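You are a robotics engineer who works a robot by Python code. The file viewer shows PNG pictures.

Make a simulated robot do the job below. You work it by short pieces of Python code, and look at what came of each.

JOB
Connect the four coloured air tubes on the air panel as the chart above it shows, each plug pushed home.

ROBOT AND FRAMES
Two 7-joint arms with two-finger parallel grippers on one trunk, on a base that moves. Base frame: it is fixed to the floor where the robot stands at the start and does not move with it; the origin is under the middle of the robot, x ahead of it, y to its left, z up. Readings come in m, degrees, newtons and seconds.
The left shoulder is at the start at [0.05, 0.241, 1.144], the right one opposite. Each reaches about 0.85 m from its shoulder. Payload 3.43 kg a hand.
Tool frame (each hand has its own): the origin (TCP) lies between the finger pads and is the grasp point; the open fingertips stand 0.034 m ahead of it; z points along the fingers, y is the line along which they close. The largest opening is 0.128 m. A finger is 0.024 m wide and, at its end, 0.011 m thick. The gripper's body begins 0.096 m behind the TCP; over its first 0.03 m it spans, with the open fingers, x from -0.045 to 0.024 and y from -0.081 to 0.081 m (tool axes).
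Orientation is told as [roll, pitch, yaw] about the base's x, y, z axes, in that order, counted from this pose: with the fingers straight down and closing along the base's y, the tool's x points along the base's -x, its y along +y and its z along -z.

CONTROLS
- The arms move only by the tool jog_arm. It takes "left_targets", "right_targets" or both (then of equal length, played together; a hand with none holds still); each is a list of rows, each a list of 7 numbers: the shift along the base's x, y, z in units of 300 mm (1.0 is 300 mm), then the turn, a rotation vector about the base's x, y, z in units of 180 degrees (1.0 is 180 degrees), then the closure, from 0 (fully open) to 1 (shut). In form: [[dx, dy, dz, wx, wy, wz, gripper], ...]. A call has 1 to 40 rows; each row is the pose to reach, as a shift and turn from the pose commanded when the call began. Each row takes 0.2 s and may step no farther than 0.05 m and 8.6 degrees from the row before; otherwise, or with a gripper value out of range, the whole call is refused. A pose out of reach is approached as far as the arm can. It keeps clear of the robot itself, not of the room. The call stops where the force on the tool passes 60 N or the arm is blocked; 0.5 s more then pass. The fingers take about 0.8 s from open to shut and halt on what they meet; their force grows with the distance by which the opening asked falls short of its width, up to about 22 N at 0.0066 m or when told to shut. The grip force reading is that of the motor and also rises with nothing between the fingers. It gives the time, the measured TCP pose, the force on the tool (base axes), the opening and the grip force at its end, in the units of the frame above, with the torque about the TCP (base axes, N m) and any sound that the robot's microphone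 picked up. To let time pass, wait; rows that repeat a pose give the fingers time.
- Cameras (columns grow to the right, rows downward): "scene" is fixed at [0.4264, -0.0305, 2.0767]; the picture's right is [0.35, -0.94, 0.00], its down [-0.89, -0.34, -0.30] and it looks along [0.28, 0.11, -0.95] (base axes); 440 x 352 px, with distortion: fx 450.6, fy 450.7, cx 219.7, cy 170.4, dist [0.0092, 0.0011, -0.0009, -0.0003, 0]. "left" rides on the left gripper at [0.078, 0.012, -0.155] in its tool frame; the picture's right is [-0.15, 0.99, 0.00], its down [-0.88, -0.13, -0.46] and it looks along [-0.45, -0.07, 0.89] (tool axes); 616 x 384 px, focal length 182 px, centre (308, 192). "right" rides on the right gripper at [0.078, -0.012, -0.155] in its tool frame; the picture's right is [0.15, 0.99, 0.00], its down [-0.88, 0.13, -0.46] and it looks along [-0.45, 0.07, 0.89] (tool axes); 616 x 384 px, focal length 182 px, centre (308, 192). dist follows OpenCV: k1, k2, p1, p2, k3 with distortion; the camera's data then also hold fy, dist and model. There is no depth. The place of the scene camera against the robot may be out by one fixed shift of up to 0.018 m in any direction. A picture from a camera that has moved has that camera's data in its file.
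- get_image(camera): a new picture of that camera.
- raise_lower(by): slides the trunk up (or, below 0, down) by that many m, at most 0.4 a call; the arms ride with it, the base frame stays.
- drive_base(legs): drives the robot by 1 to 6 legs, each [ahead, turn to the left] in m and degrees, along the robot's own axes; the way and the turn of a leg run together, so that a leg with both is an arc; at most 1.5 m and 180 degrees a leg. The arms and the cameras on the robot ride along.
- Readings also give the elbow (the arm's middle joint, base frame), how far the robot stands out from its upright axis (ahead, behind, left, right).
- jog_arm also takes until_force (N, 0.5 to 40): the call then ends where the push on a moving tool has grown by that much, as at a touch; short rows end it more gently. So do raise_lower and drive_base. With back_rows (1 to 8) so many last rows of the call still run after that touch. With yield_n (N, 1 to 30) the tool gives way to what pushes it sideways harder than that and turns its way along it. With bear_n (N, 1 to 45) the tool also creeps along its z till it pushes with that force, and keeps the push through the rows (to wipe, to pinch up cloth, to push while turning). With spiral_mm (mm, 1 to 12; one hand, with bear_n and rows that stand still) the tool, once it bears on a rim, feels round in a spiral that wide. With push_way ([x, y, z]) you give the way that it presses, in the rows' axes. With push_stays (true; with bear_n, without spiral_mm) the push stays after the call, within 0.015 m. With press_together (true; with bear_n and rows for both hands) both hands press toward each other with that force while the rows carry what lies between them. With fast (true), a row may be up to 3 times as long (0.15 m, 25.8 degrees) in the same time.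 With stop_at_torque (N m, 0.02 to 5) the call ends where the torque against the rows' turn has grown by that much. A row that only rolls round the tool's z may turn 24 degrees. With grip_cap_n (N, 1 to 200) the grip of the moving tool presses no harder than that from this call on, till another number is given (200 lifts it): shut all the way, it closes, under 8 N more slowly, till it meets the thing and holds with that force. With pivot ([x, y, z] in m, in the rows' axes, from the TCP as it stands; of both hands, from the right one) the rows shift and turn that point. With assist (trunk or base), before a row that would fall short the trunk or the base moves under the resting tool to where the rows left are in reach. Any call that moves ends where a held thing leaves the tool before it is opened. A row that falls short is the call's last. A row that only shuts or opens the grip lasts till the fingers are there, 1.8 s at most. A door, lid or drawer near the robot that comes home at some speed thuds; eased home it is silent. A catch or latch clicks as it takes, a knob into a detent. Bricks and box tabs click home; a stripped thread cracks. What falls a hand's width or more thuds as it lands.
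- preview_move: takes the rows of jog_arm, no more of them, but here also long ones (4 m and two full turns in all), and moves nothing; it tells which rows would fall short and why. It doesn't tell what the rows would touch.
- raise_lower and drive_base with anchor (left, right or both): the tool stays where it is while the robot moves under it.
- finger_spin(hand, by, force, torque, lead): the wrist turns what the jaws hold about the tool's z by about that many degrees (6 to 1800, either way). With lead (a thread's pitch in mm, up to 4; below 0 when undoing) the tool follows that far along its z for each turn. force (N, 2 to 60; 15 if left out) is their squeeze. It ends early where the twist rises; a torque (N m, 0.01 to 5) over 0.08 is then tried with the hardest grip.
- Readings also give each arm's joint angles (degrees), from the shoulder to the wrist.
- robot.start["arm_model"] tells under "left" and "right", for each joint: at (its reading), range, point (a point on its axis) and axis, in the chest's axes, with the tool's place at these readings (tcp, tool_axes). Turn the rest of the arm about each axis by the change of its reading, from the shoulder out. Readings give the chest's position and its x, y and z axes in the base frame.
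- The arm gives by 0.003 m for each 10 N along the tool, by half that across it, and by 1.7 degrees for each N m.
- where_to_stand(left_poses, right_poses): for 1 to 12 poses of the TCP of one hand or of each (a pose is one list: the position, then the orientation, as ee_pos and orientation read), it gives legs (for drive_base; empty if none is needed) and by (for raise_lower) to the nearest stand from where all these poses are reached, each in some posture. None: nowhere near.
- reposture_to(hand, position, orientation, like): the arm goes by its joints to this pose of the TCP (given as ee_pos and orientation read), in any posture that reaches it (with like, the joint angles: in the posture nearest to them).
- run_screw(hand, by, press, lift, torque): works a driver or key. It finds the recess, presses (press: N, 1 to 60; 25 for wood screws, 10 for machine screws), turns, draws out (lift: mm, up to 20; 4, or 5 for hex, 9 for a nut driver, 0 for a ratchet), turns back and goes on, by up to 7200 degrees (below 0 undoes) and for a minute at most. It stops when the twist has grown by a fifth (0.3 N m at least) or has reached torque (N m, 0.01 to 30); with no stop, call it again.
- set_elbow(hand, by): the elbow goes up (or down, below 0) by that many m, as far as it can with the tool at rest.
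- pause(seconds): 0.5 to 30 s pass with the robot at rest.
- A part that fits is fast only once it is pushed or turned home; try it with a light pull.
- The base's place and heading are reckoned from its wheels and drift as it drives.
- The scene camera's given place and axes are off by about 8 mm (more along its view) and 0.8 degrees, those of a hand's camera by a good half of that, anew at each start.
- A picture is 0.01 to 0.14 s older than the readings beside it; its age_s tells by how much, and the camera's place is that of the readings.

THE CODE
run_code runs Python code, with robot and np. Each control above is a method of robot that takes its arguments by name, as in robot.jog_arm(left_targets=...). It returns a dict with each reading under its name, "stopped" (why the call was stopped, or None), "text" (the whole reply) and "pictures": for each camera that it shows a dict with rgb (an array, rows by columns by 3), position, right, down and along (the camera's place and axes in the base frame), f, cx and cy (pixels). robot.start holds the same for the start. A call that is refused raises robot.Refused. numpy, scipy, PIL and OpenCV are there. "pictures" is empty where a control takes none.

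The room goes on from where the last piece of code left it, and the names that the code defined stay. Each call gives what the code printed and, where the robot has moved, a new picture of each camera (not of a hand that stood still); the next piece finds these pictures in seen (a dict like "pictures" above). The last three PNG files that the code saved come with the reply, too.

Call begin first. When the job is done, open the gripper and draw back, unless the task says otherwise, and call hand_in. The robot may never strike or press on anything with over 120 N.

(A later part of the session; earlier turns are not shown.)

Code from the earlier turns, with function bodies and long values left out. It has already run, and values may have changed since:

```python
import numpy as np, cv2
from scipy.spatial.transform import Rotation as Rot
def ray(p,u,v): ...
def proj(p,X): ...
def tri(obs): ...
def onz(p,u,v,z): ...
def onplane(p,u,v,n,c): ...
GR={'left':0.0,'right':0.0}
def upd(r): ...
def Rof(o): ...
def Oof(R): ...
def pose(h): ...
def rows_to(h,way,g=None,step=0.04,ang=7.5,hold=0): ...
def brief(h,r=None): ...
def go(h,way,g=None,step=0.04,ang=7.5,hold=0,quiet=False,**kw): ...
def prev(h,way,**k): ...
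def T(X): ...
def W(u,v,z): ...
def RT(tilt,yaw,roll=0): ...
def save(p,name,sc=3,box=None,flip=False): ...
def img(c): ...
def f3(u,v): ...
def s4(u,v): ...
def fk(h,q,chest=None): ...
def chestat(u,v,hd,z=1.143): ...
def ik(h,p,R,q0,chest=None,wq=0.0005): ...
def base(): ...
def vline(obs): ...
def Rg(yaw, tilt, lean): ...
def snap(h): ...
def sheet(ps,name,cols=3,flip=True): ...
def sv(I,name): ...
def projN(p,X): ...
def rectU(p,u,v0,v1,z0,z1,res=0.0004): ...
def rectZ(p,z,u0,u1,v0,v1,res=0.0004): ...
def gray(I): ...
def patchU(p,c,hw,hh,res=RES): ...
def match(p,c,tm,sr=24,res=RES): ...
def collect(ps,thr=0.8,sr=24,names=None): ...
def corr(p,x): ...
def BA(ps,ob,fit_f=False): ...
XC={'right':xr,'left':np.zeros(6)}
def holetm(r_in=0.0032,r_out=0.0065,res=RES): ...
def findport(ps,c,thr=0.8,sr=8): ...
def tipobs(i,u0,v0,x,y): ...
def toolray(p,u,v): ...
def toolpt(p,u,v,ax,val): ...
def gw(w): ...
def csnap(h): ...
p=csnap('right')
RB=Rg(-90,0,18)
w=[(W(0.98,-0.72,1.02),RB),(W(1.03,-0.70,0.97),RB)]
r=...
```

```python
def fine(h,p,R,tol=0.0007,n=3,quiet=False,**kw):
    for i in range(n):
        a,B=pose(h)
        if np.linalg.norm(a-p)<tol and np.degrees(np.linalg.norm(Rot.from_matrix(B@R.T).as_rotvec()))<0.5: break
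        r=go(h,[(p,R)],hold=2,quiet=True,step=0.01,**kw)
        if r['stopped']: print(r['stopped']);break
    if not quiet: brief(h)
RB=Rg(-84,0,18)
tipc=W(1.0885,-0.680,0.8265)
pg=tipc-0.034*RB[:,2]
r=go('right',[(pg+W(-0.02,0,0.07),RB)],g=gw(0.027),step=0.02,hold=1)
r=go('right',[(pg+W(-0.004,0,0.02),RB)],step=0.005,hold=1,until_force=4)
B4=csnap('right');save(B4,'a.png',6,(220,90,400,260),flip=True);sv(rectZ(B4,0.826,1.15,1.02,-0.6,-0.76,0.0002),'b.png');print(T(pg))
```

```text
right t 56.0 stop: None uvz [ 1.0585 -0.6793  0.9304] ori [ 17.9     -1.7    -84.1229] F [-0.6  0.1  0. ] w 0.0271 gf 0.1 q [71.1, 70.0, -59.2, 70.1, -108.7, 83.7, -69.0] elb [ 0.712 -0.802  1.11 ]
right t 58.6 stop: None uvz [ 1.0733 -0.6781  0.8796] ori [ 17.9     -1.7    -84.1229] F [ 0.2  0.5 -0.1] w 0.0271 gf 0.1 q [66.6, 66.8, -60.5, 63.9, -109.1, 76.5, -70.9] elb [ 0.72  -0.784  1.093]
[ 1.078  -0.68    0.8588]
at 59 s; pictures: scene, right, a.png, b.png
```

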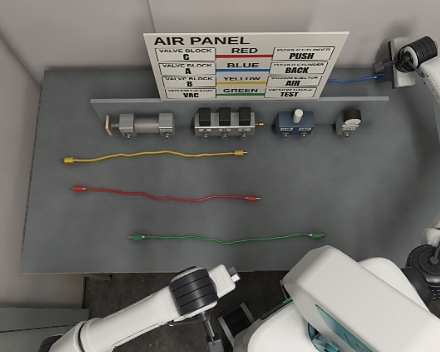

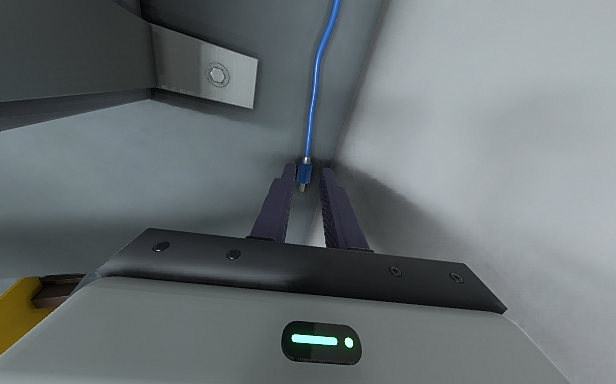

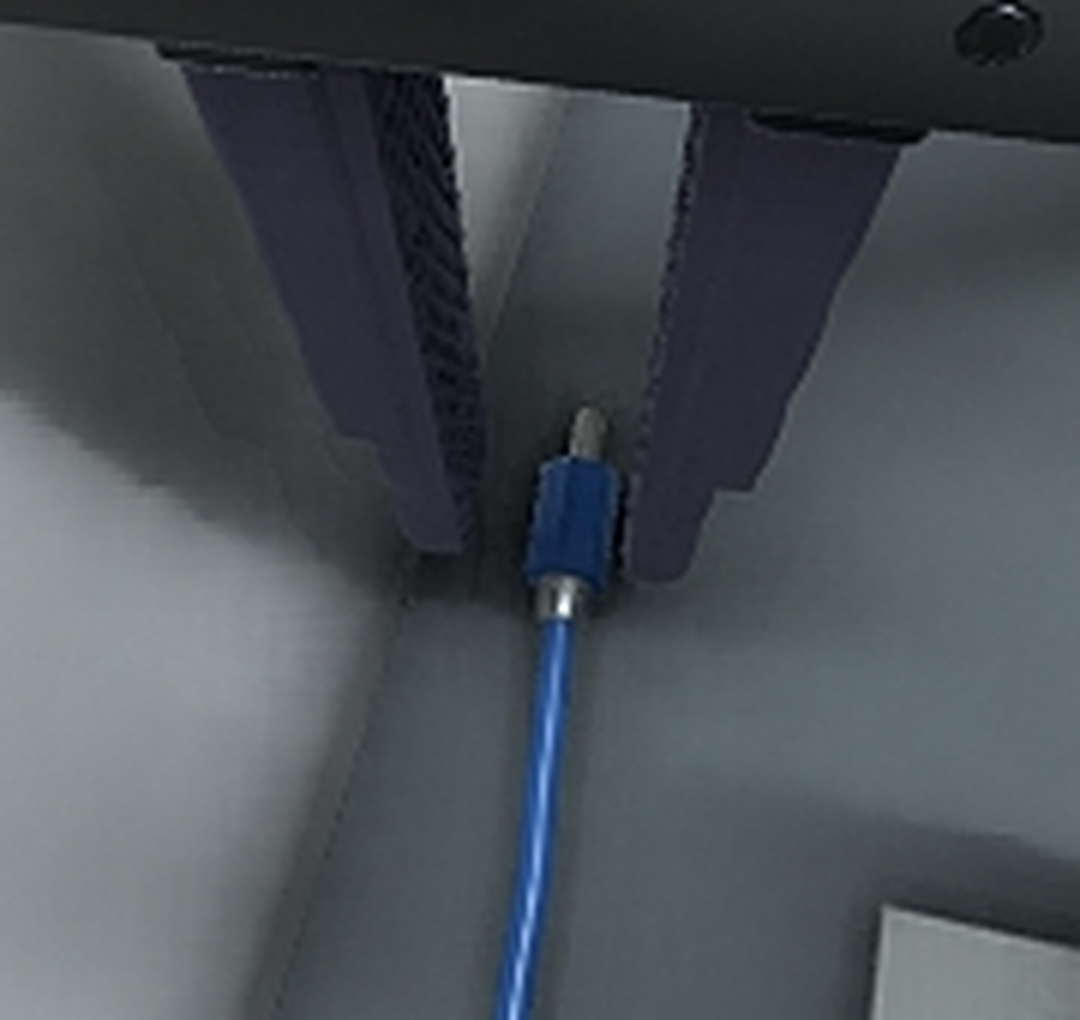

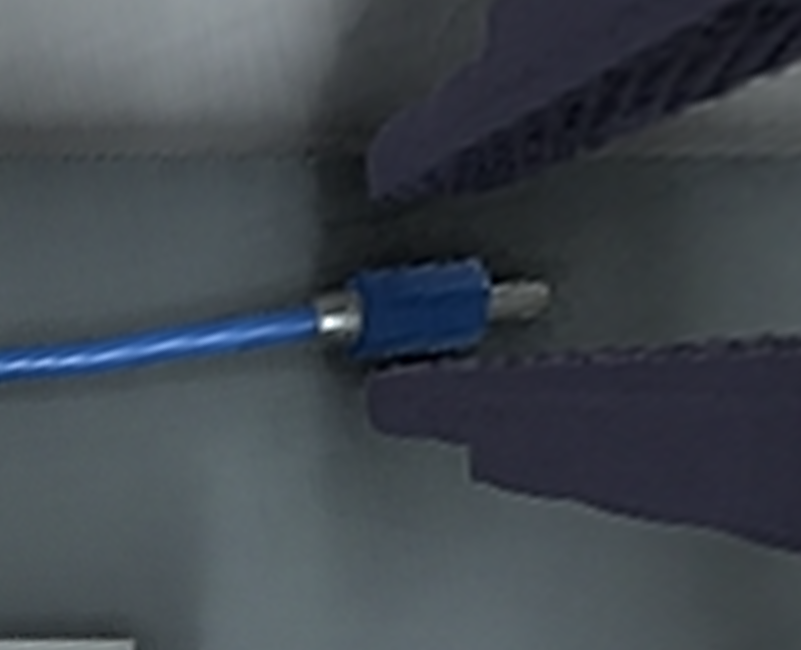

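```python
pg=W(1.0882,-0.682,0.8265)-0.034*RB[:,2]
r=go('right',[(pg+W(0,0,0.008),RB),(pg+W(0,0,-0.003),RB)],step=0.0015,until_force=2.5)
B4=csnap('right');save(B4,'a.png',6,(220,90,400,260),flip=True)
a,B=pose('right');print('tipc',T(a+0.034*B[:,2]))
```

```text
right t 62.5 stop: stopped in row 17 (right hand): the force on the tool changed by as much as was asked; the commanded pose now lies on the row's line, as far along as the tool got uvz [ 1.0789 -0.6815  0.8601] ori [ 18.1     -2.3    -84.1229] F [-0.4  0.6 -0.8] w 0.0271 gf 0.1 q [65.3, 65.5, -61.0, 61.2, -109.4, 74.2, -72.1] elb [ 0.721 -0.779  1.083]
tipc [ 1.0896 -0.6817  0.8278]
at 62 s; pictures: scene, right, a.png
```

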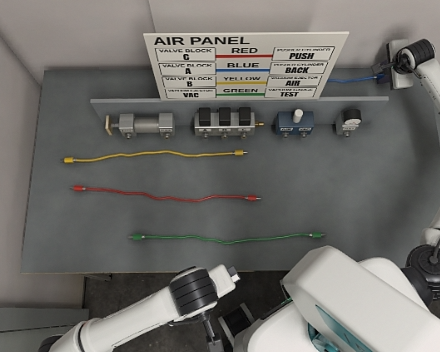

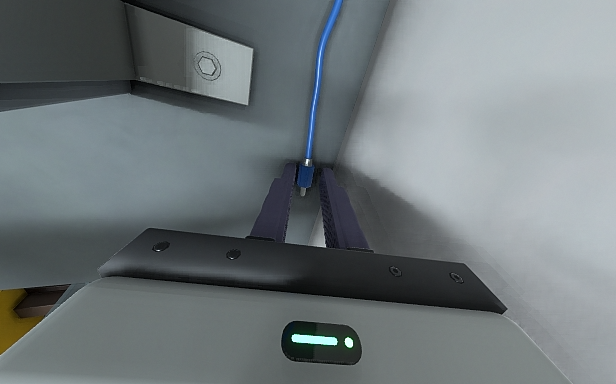

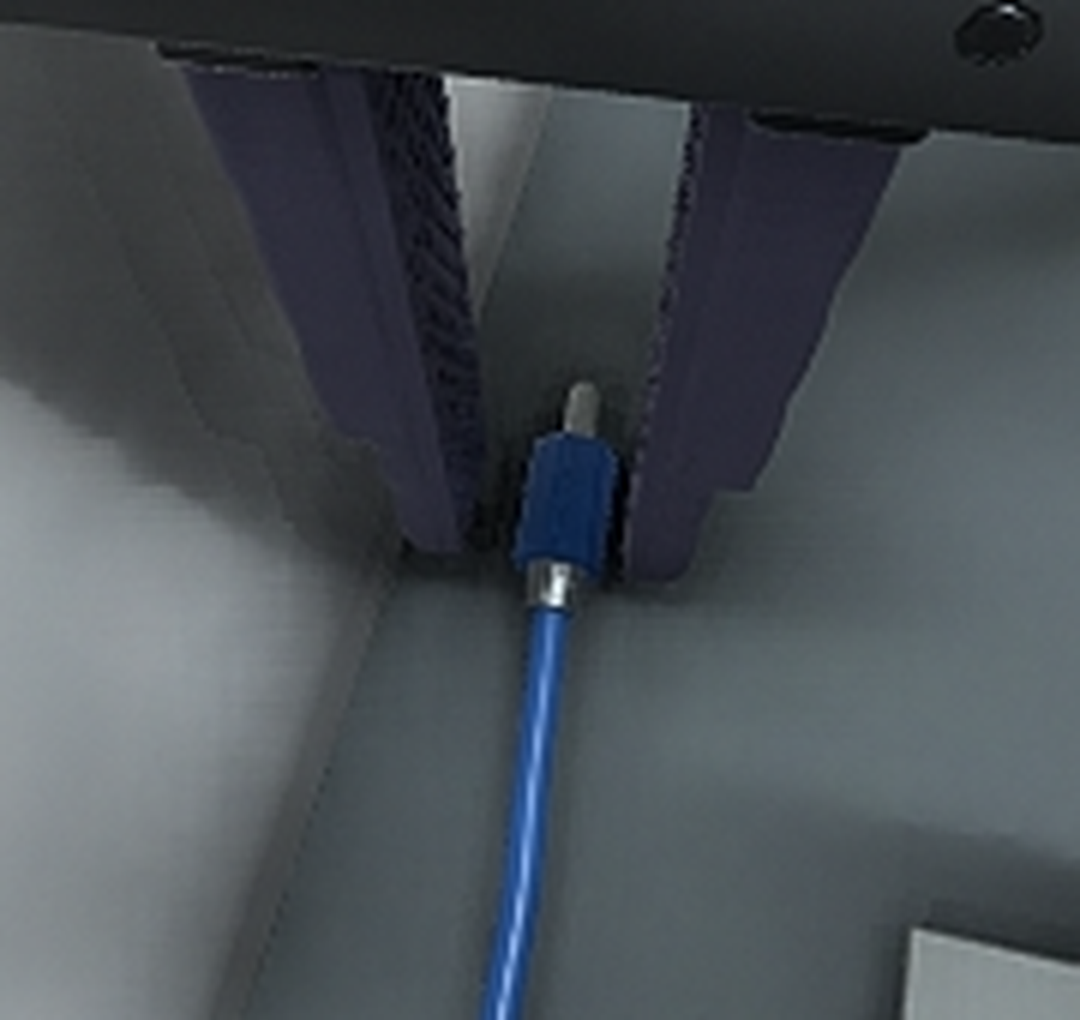

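```python
def rel(h,d,g=None,n=1,hold=0,quiet=False,**kw):
    g=GR[h] if g is None else g;GR[h]=g
    rows=[[float(x) for x in np.array(d)*(i+1)/n/0.3]+[0.,0.,0.,g] for i in range(n)];rows+=[rows[-1]]*hold
    r=upd(robot.jog_arm(**{h+'_targets':rows},**kw))
    if not quiet: brief(h,r)
    return r
rel('right',W(-0.001,0,0),g=gw(0.019),hold=2)
rel('right',W(0,0,-0.0015),hold=1)
rel('right',[0,0,0],g=1.0,hold=3,grip_cap_n=8)
B4=csnap('right');save(B4,'a.png',6,(220,90,400,260),flip=True)
```

```text
right t 63.8 stop: None uvz [ 1.0759 -0.6823  0.8608] ori [ 18.1     -2.3    -84.1229] F [0.8 0.3 0.2] w 0.0193 gf 0.0 q [65.1, 65.8, -61.0, 61.9, -109.3, 74.2, -71.7] elb [ 0.721 -0.785  1.086]
right t 64.3 stop: None uvz [ 1.0782 -0.6826  0.859 ] ori [ 18.1     -2.2    -84.1229] F [ 0.3 -1.   0.7] w 0.019 gf 0.0 q [64.9, 65.8, -61.0, 61.8, -109.2, 74.0, -71.9] elb [ 0.719 -0.78   1.088]
right t 65.9 stop: None uvz [ 1.0764 -0.6832  0.8584] ori [ 17.9     -2.2    -84.5229] F [-0.5 -0.2 -0.1] w 0.0142 gf 6.4 q [64.9, 65.9, -61.0, 62.0, -109.3, 74.0, -71.3] elb [ 0.719 -0.78   1.088]
at 66 s; pictures: scene, right, a.png
```

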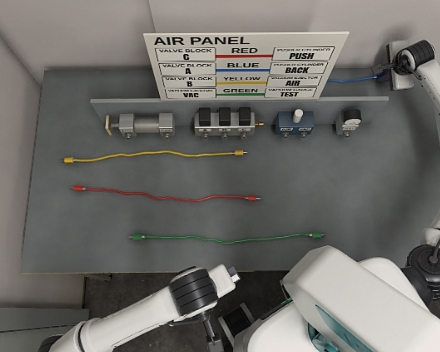

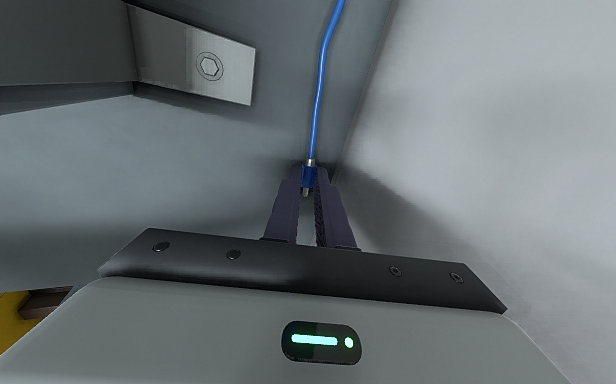

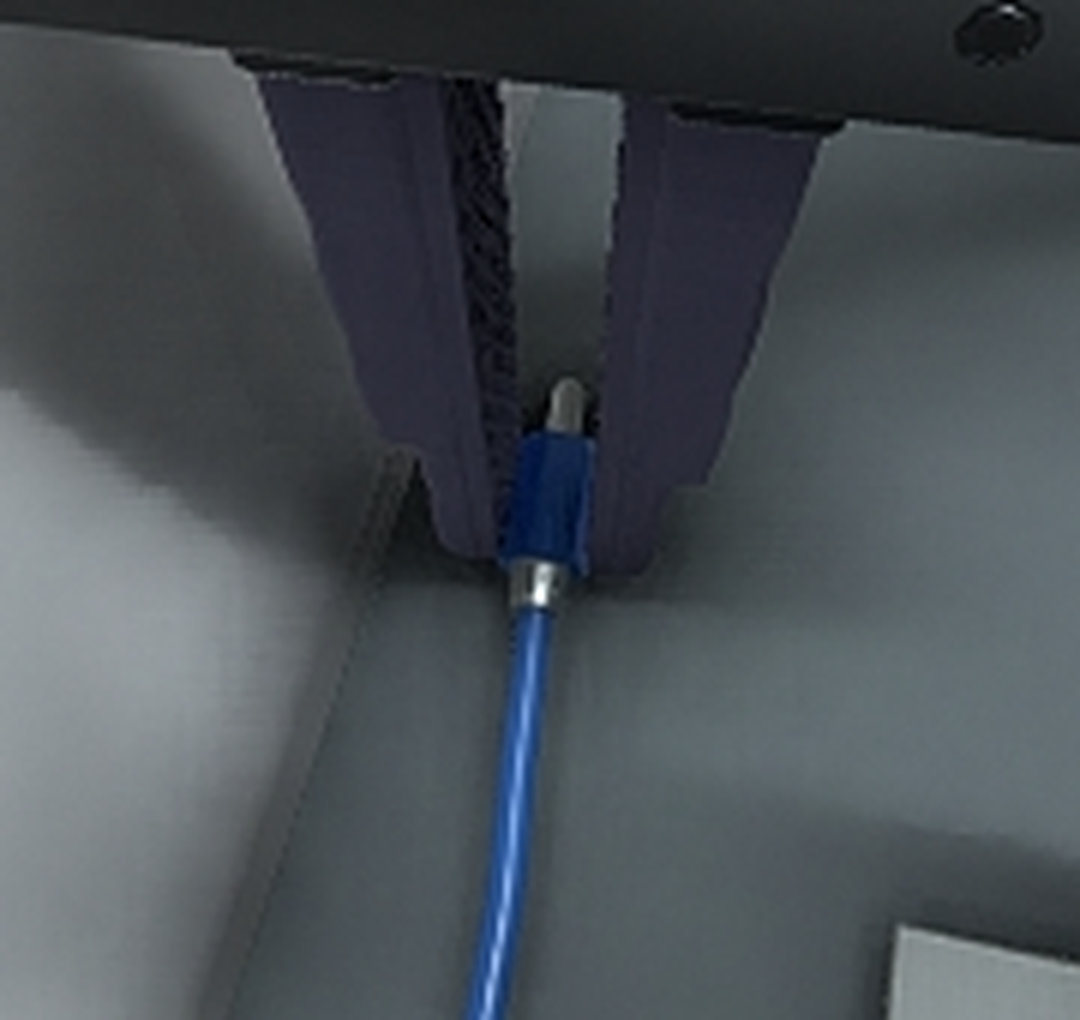

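```python
a,B=pose('right')
r=go('right',[(a+W(-0.003,-0.003,0.008),RB),(W(1.055,-0.75,0.868),Rg(-95,0,18)),(W(1.02,-0.795,0.868),Rg(-110,0,16))],step=0.01,hold=1)
B4=csnap('right');save(B4,'a.png',3,flip=True)
```

```text
right t 69.3 stop: None uvz [ 1.0212 -0.7951  0.8665] ori [  14.9       5.3    -109.1229] F [ 0.4 -1.1 -0.5] w 0.0142 gf 6.7 q [55.9, 83.7, -59.0, 69.4, -96.5, 70.7, -54.4] elb [ 0.661 -0.856  1.115]
at 69 s; pictures: scene, right, a.png
```

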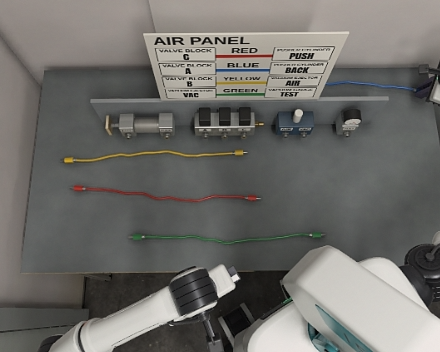

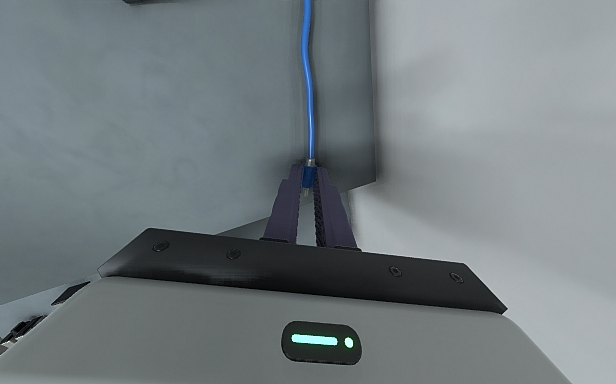

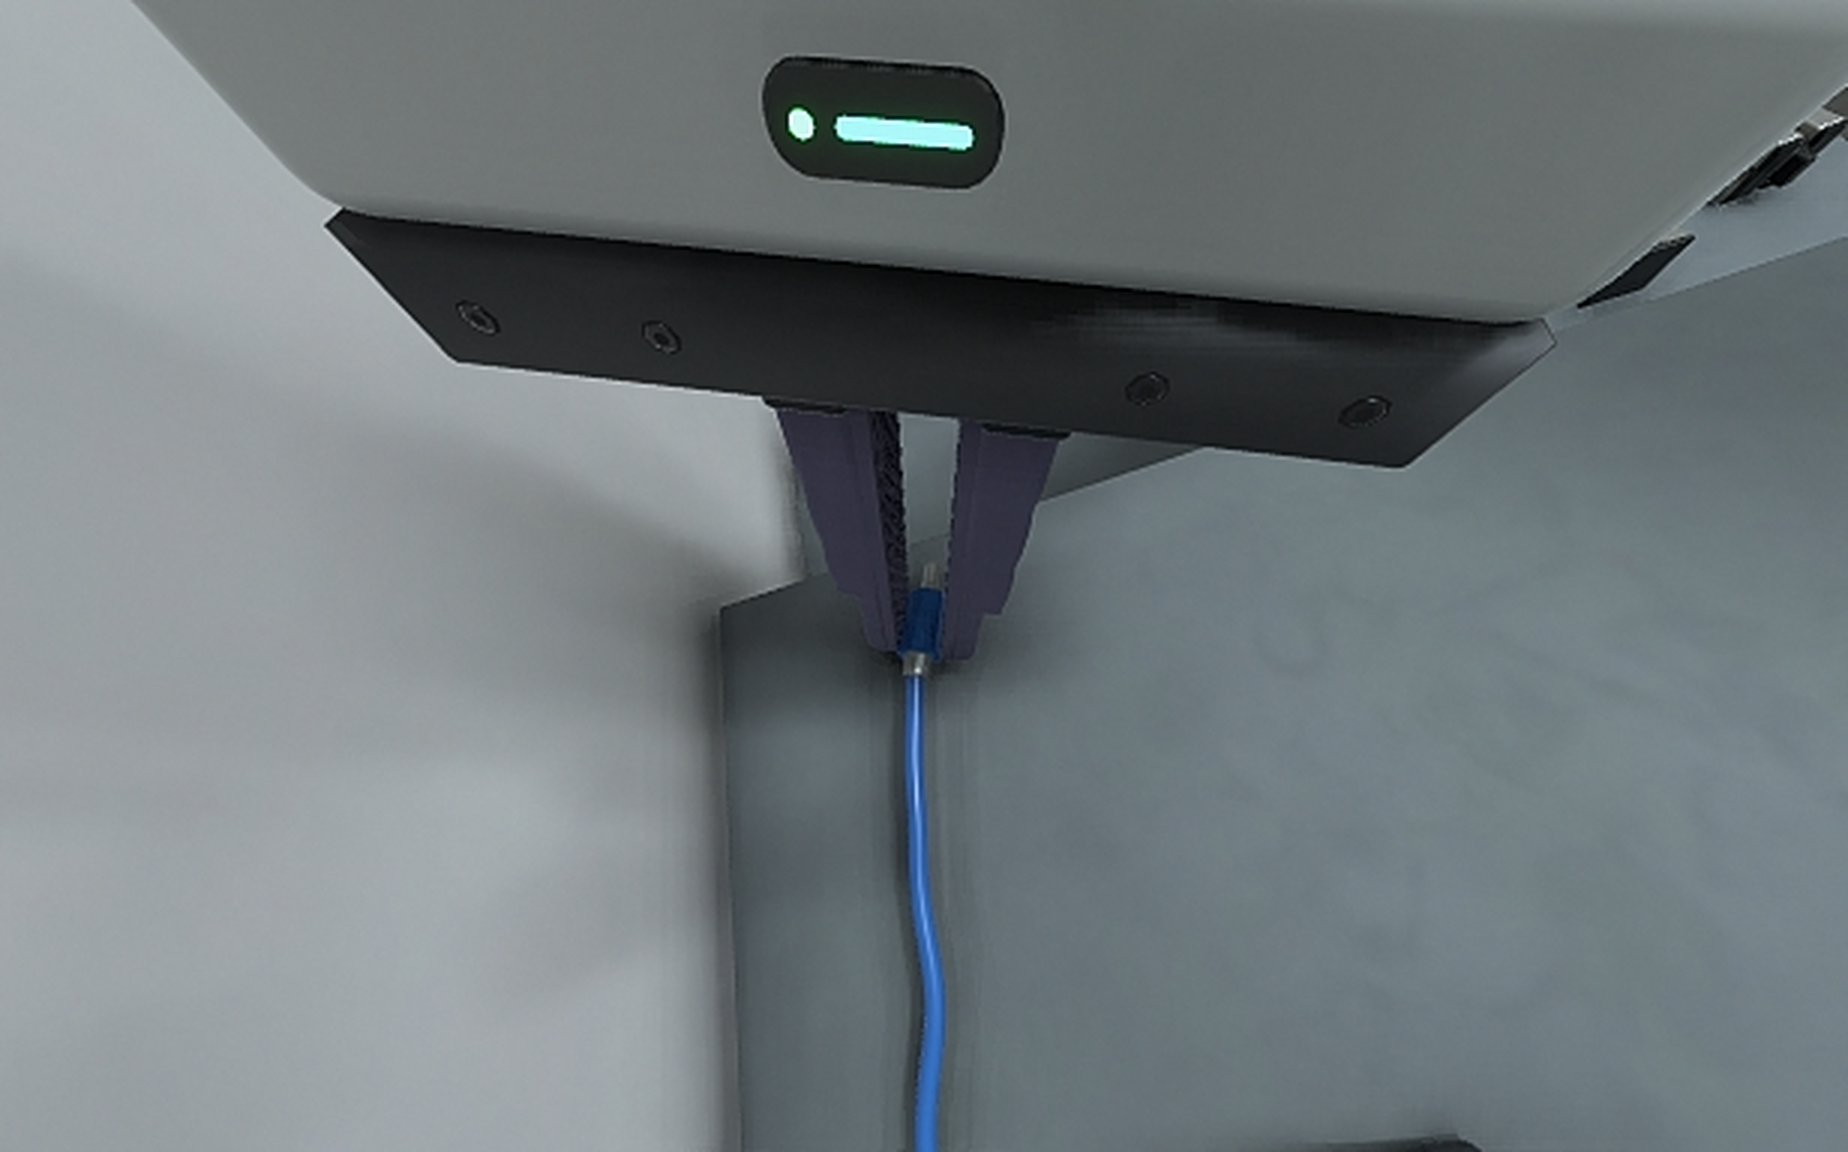

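```python
RV=RT(0,-112)
r=go('right',[(W(1.005,-0.80,0.866),RV)],step=0.01,ang=4,hold=1)
r=go('right',[(W(1.005,-0.80,0.852),RV)],step=0.0015,until_force=2.5)
r=rel('right',[0,0,0],g=gw(0.024),hold=2)
r=go('right',[(W(1.005,-0.80,0.8545),RV)],step=0.0015,until_force=3)
B4=csnap('right');save(B4,'a.png',6,(220,90,400,260),flip=True);sv(rectZ(B4,0.8265,1.06,0.95,-0.74,-0.85,0.0002),'b.png')
```

```text
right t 70.7 stop: None uvz [ 1.0035 -0.8004  0.869 ] ori [   0.4       0.3    -112.2229] F [0.6 0.4 0.2] w 0.0142 gf 6.6 q [64.7, 72.7, -57.7, 50.8, -100.7, 91.0, -61.9] elb [ 0.701 -0.813  1.098]
right t 72.8 stop: stopped in row 7 (right hand): the force on the tool changed by as much as was asked; the commanded pose now lies on the row's line, as far along as the tool got uvz [ 1.0063 -0.7997  0.8602] ori [   0.1       0.2    -112.2229] F [-1.2  0.   0.9] w 0.0142 gf 6.3 q [64.8, 71.3, -58.0, 48.5, -101.1, 90.8, -62.9] elb [ 0.705 -0.807  1.098]
right t 73.7 stop: None uvz [ 1.0063 -0.7997  0.8602] ori [   0.1       0.1    -112.2229] F [-0.3  0.  -0.3] w 0.024 gf 0.0 q [64.8, 71.4, -58.0, 48.5, -101.1, 90.8, -62.9] elb [ 0.705 -0.807  1.098]
right t 74.8 stop: None uvz [ 1.004  -0.7997  0.8544] ori [   0.        0.1    -111.8229] F [-0.2 -0.2  0.8] w 0.024 gf 0.1 q [63.7, 71.7, -58.0, 49.1, -100.4, 89.8, -63.1] elb [ 0.705 -0.81   1.096]
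at 75 s; pictures: scene, right, a.png, b.png
```

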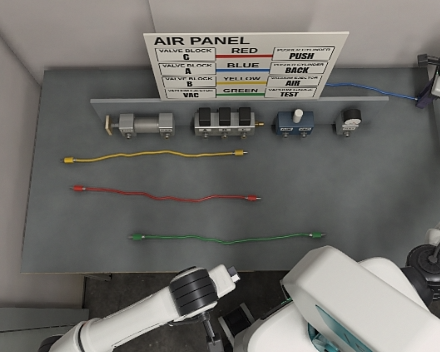

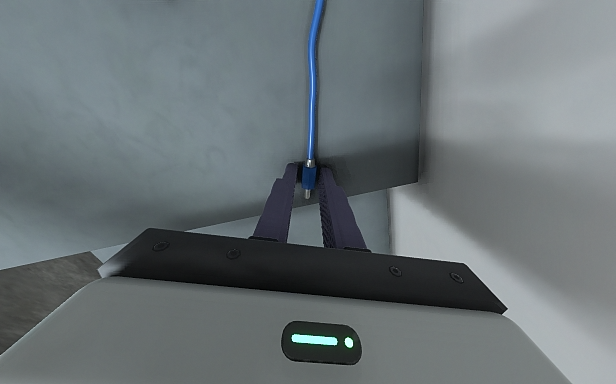

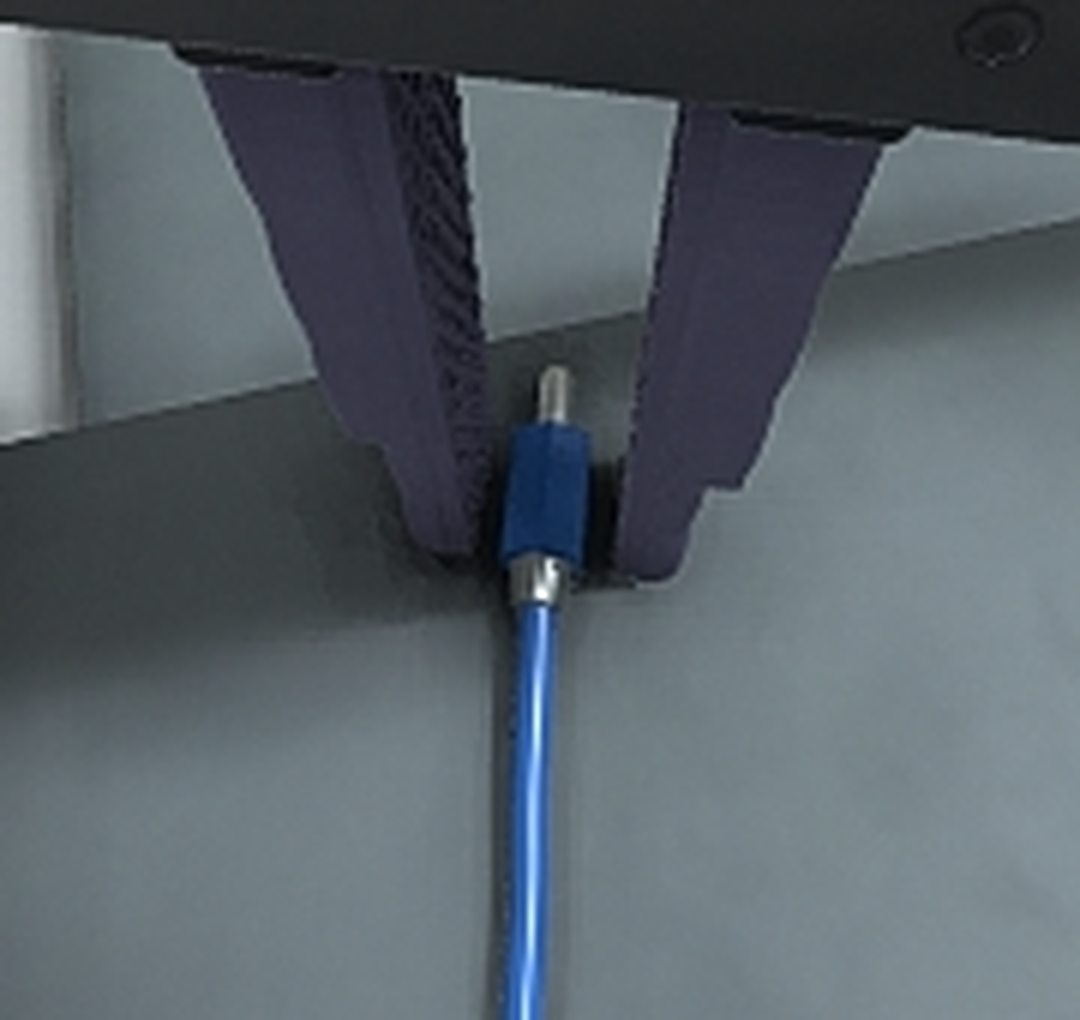

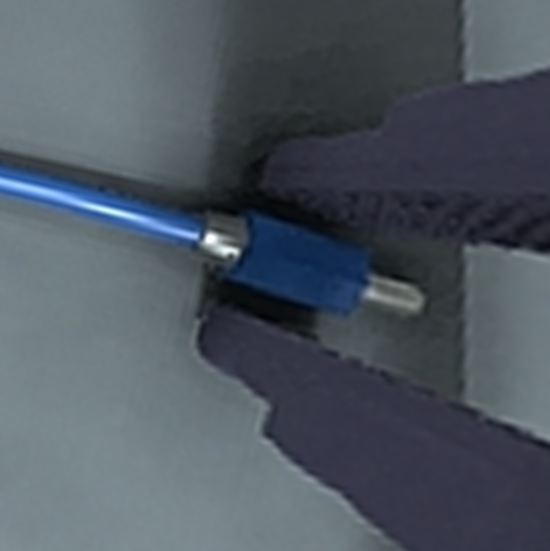

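```python
r=rel('right',[0,0,0],g=1.0,hold=3,grip_cap_n=200)
w=[(W(1.0,-0.80,0.88),RV),(W(0.98,-0.83,1.0),Rg(-110,0,15)),(W(0.96,-0.83,1.13),Rg(-110,0,30))]
r=prev('right',w,step=0.015)
if 'every row' in r['text']:
    r=go('right',w,step=0.015,hold=1)
    save(img('scene'),'a.png',6,(280,20,440,200))
```

```text
right t 76.2 stop: None uvz [ 1.0049 -0.8011  0.856 ] ori [   0.        0.1    -111.7229] F [-0.   0.8 -0.2] w 0.0149 gf 21.8 q [63.6, 71.9, -58.0, 49.5, -100.3, 89.8, -62.9] elb [ 0.702 -0.809  1.096]
every row is in reach
right t 80.9 stop: None uvz [ 0.9585 -0.8288  1.1298] ori [  28.8       9.4    -107.5229] F [ 0.5  1.1 -0.7] w 0.0149 gf 22.3 q [74.0, 97.1, -38.5, 85.7, -100.6, 97.0, -54.5] elb [ 0.602 -0.888  1.158]
at 81 s; pictures: scene, right, a.png
```

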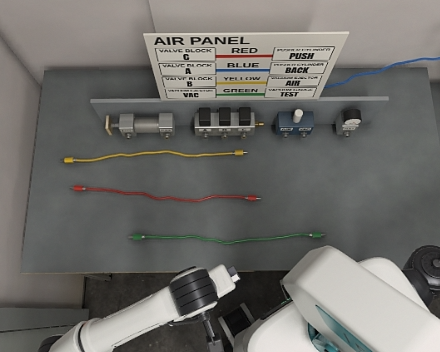

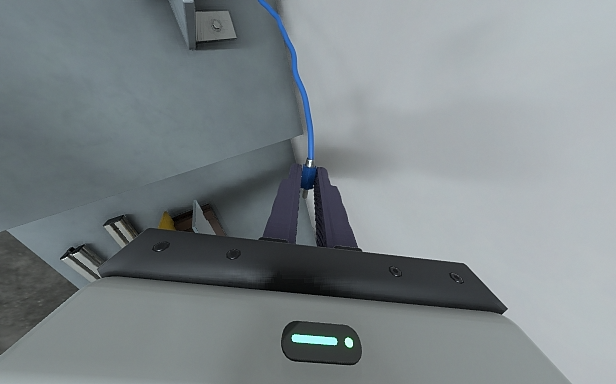

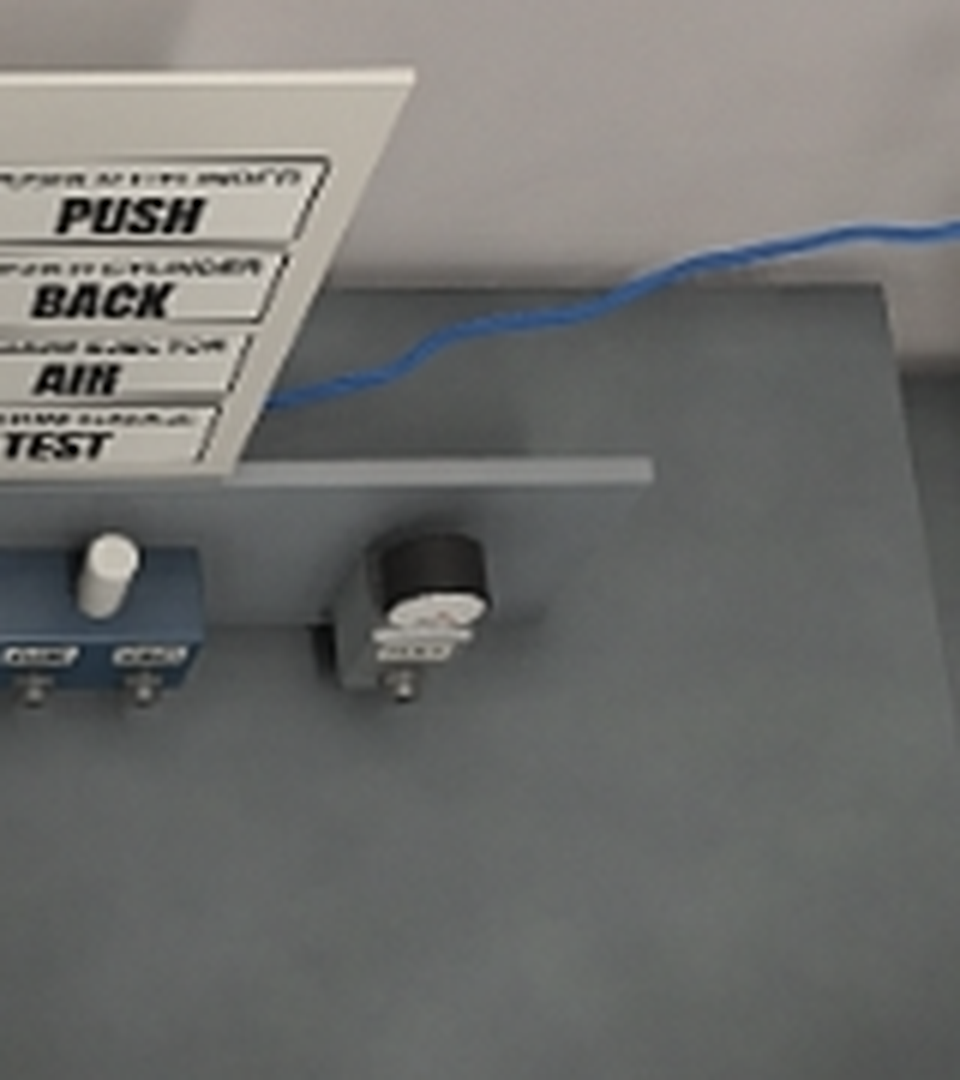

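```python
w=[(W(0.94,-1.02,1.20),Rg(-105,10,38))]
r=prev('right',w,step=0.012)
if 'every row' in r['text']:
    r=go('right',w,step=0.012,hold=1)
    save(img('scene'),'a.png',6,(280,20,440,200))
```

```text
every row is in reach
right t 84.9 stop: None uvz [ 0.9409 -1.0192  1.2007] ori [  36.        1.5    -107.9229] F [-0.1  0.4 -0.8] w 0.0149 gf 22.3 q [96.6, 82.1, -16.0, 53.3, -149.7, 108.7, -102.2] elb [ 0.662 -0.849  1.162]
at 86 s; pictures: scene, right, a.png
```

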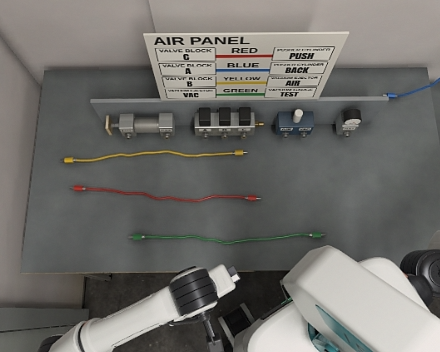

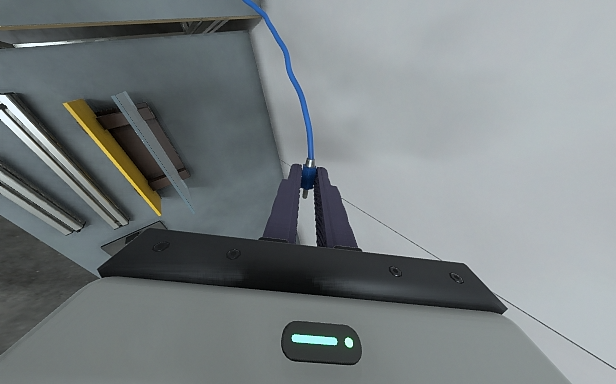

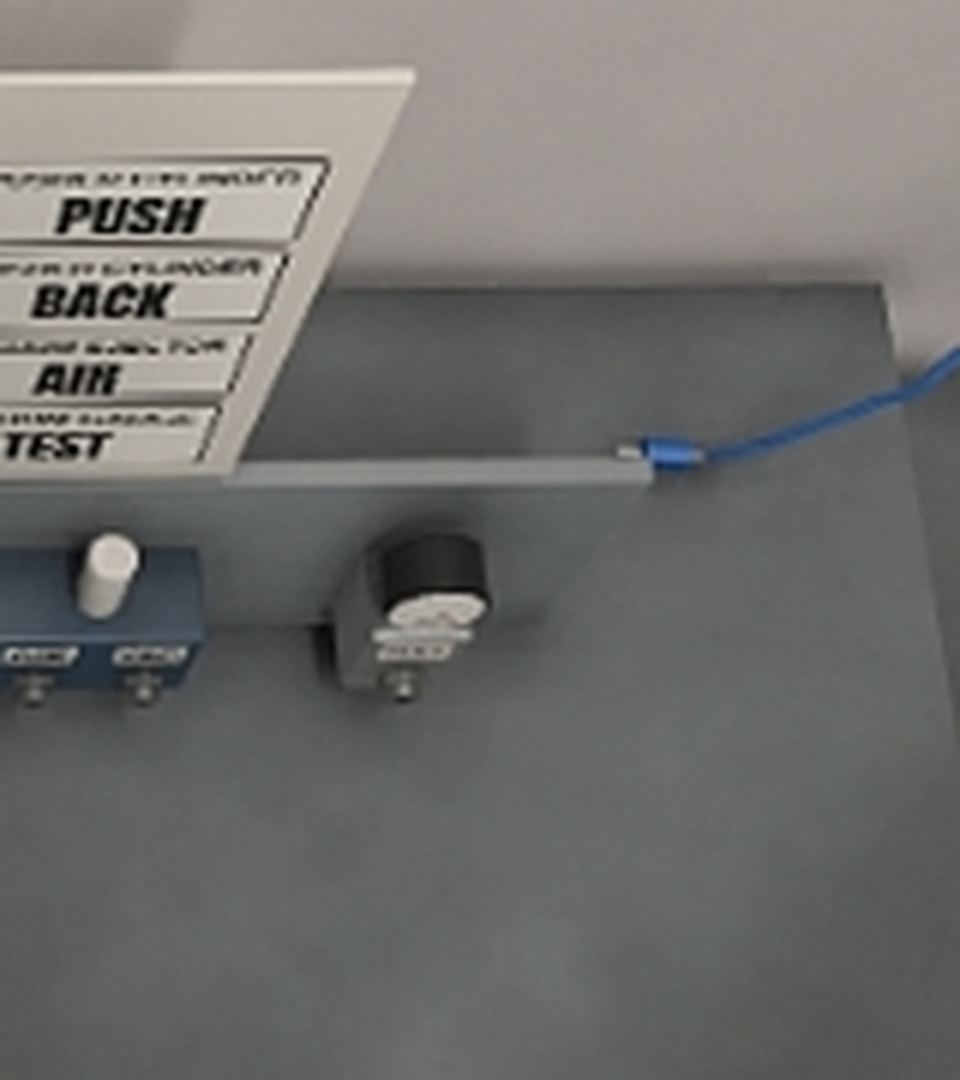

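```python
w=[(W(0.78,-0.93,1.16),RT(5,-140)),(W(0.72,-0.86,1.10),RT(5,-160))]
r=prev('right',w,step=0.012,ang=4)
if 'every row' in r['text']:
    r=go('right',w,step=0.012,ang=4,hold=1)
    save(img('scene'),'a.png',6,(280,20,440,200))
```

```text
right hand would fall short: row 4, 5, 6, 7, 8, 9, 10, 11, 12, 13, 14, 15, 16, 17, 18, 19, 20, 21, 22, 23, 24, 25, 26 (row 4: joint 6 at its end (1 is at the shoulder); short by 0.01 m and 3.0 degrees; another posture of the arm reaches the last pose; with assist the robot looks for a place from which the rows are in reach)
at 86 s; pictures: scene
```

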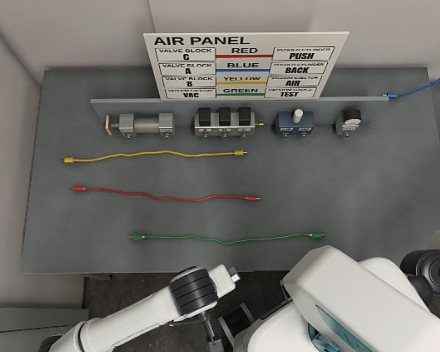

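```python
r=upd(robot.set_elbow(hand='right',by=0.12));brief('right',r)
w=[(W(0.80,-0.93,1.15),Rg(-135,0,20)),(W(0.74,-0.86,1.08),Rg(-155,0,8))]
r=prev('right',w,step=0.012,ang=4)
if 'every row' in r['text']:
    r=go('right',w,step=0.012,ang=4,hold=1)
    save(img('scene'),'a.png',6,(280,20,440,200))
```

```text
right t 87.0 stop: None uvz [ 0.9405 -1.0206  1.2   ] ori [  36.1       1.5    -108.0229] F [-0.1  1.  -0.2] w 0.0149 gf 21.9 q [108.7, 86.2, -36.7, 54.0, -140.0, 106.2, -98.3] elb [ 0.645 -0.865  1.168]
every row is in reach
right t 93.2 stop: None uvz [ 0.7401 -0.8595  1.0801] ori [   3.        7.2    -154.5229] F [-0.2  0.2 -0.5] w 0.0149 gf 21.2 q [72.1, 132.1, -52.1, 108.7, -71.6, 100.7, -11.8] elb [ 0.426 -0.91   1.214]
at 93 s; pictures: scene, right, a.png
```

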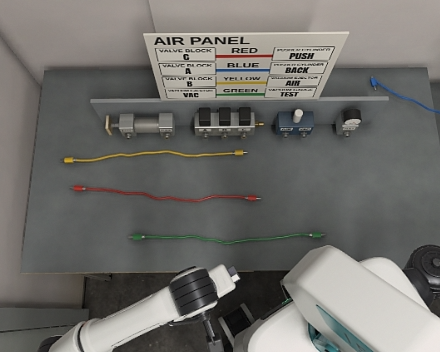

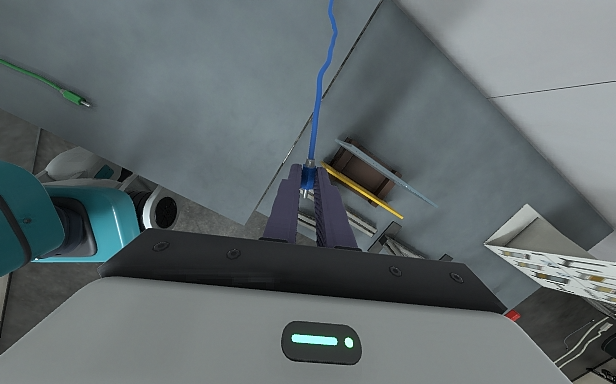

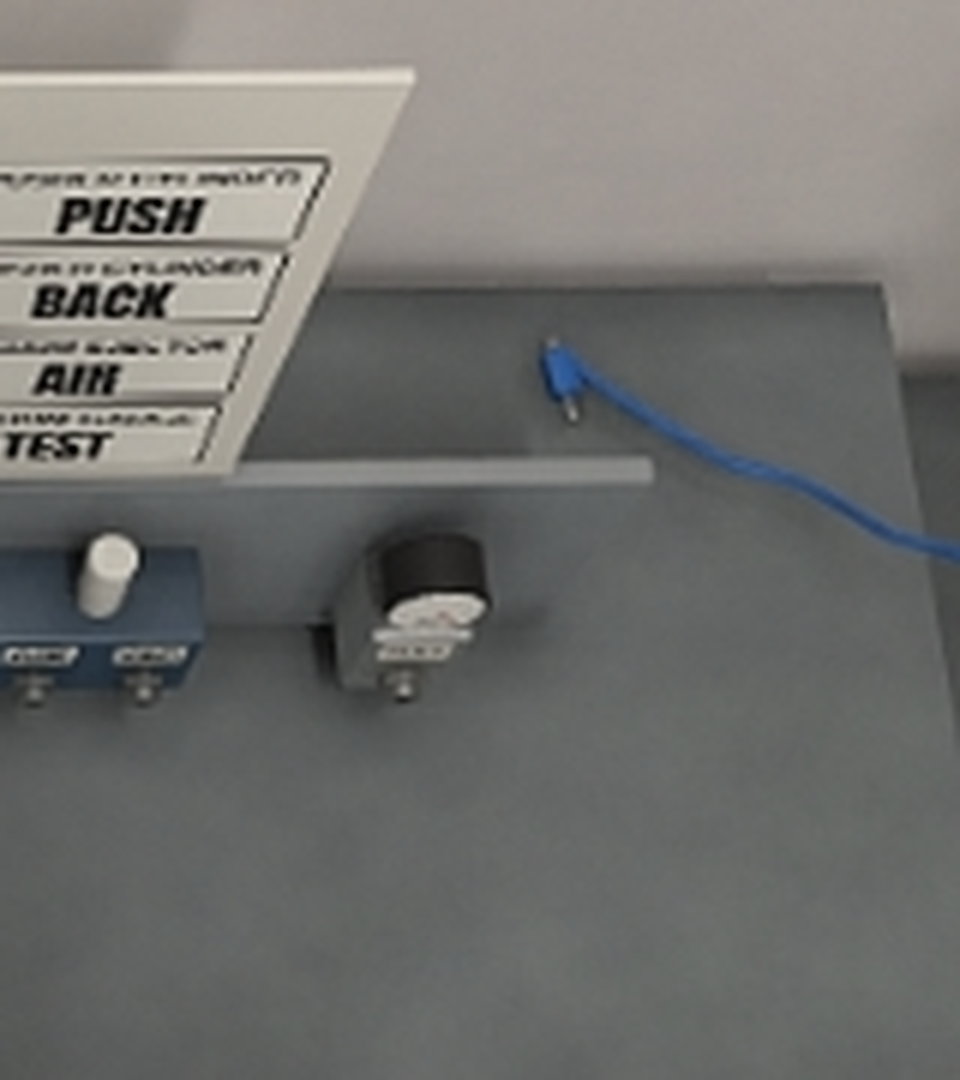

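```python
r=upd(robot.drive_base(legs=[[0,-30],[-0.06,0]],anchor='right'));brief('right',r);brief('left',r);print(base())
w=[(W(0.62,-0.80,1.02),RT(0,-175)),(W(0.55,-0.76,0.92),RT(0,-185))]
r=prev('right',w,step=0.012,ang=4)
if 'every row' in r['text']:
    r=go('right',w,step=0.012,ang=4,hold=1)
    save(img('scene'),'a.png',5,(280,40,440,300))
```

```text
right t 96.4 stop: None uvz [ 0.7412 -0.86    1.0798] ori [   3.4       7.2    -155.1229] F [0.4 0.3 0.2] w 0.0149 gf 21.9 q [56.9, 99.9, -29.1, 104.7, -80.0, 108.3, -1.6] elb [ 0.454 -0.954  1.18 ]
left t 96.4 stop: None uvz [ 0.4951 -0.1888  1.1369] ori [-0.1     0.     13.6771] F [ 0.6 -0.1  1. ] w 0.128 gf 0.0 q [110.8, 45.7, -56.8, 127.3, -45.2, 115.1, -83.3] elb [0.449 0.073 1.234]
(array([ 0.3008, -0.4255]), np.float64(13.7))
right hand would fall short: row 20, 21, 22, 23, 24 (row 20: joint 4 at its end (1 is at the shoulder); short by 0.014 m and 1.0 degrees; the last pose is in reach with the trunk moved by -0.15 m; with assist the robot looks for a place from which the rows are in reach)
at 96 s; pictures: scene, left
```

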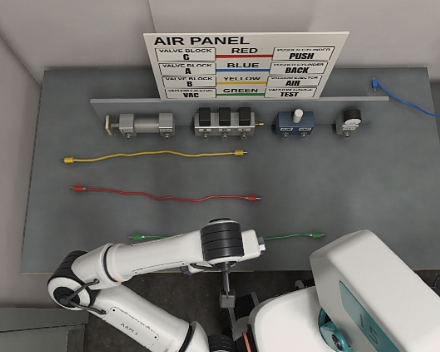

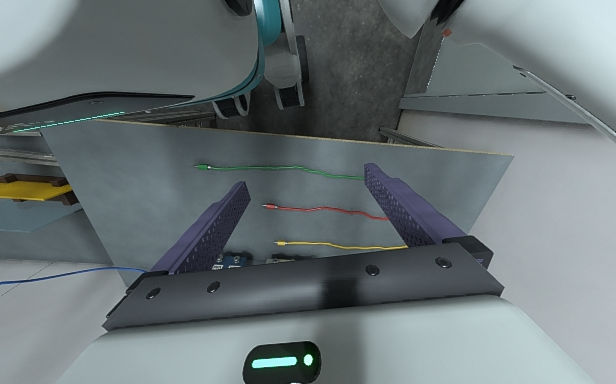

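```python
w=[(W(0.67,-0.81,0.97),RT(0,-170))]
r=prev('right',w,step=0.012,ang=4)
if 'every row' in r['text']:
    r=go('right',w,step=0.012,ang=4,hold=1)
    r=upd(robot.drive_base(legs=[[0,-13.7],[-0.06,0]],anchor='right'));print(r['text'][:300]);brief('right',r);print(base())
    save(img('scene'),'a.png',5,(280,40,440,300))
```

```text
every row is in reach
right t 99.3 stop: None uvz [ 0.6695 -0.8118  0.9696] ori [   0.       -0.3    -169.9229] F [ 0.5 -0.1 -0.4] w 0.0149 gf 22.3 q [53.9, 112.3, -49.4, 125.6, -75.6, 87.9, 21.3] elb [ 0.405 -0.951  1.214]
t: 103.2
left_ee_pos: [0.5373, -0.0528, 1.1378]
left_orientation: [-0.1, 0.2, 20.9]
left_ft_force: [-0.7, -0.5, -0.6]
left_wrist_torque: [0.0, -0.03, 0.01]
left_gripper_width: 0.128
left_grip_force: 0.0
left_joint angles: [110.7, 45.4, -56.4, 127.1, -45.1, 115.4, -83.1]
left_elbow: [0.4601, 0.2038, 
right t 103.2 stop: None uvz [ 0.6673 -0.8116  0.9699] ori [   0.        0.2    -170.0229] F [ 0.5  0.2 -0.2] w 0.0149 gf 22.0 q [62.5, 65.2, -42.8, 103.7, -96.3, 113.6, 22.5] elb [ 0.423 -0.944  1.088]
(array([ 0.2406, -0.4257]), np.float64(0.3))
at 103 s; pictures: scene, right, left, a.png
```

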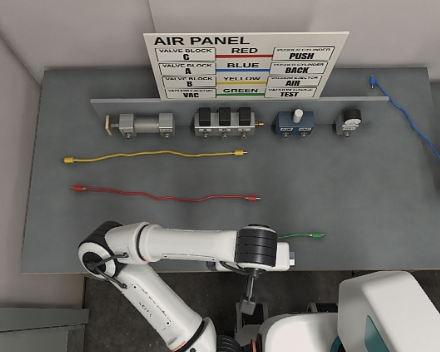

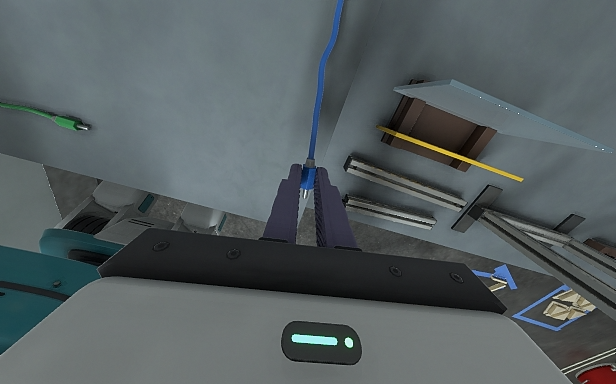

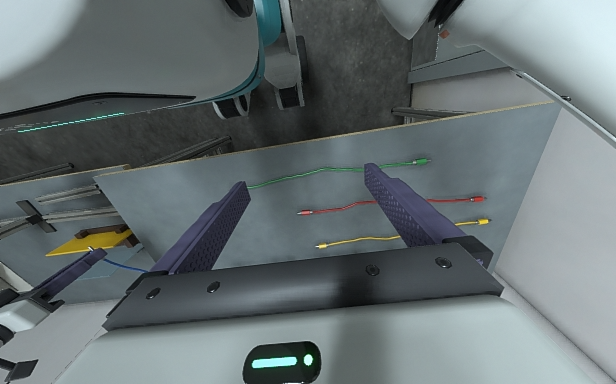

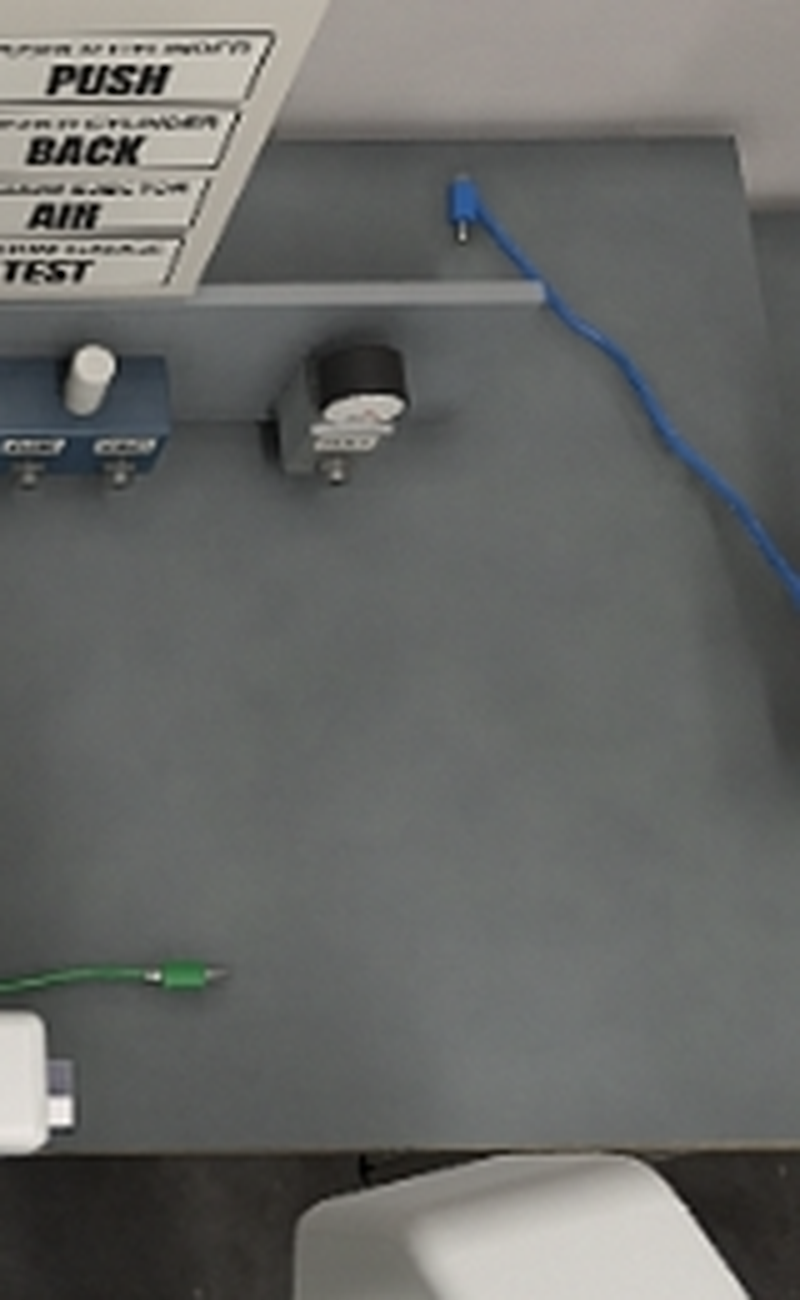

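```python
RV=RT(0,-180)
w=[(W(0.58,-0.78,0.91),RV),(W(0.545,-0.76,0.866),RV)]
r=prev('right',w,step=0.012,ang=4)
if 'every row' in r['text']:
    r=go('right',w,step=0.012,ang=4,hold=1)
    save(img('scene'),'a.png',5,(280,40,440,300))
```

```text
every row is in reach
right t 106.7 stop: None uvz [ 0.5458 -0.7601  0.8668] ori [  -0.3      -0.2    -179.9229] F [-0.   0.2 -0.3] w 0.0149 gf 22.4 q [46.9, 83.9, -53.2, 134.3, -97.0, 88.5, 49.0] elb [ 0.334 -0.974  1.114]
at 107 s; pictures: scene, right, a.png
```

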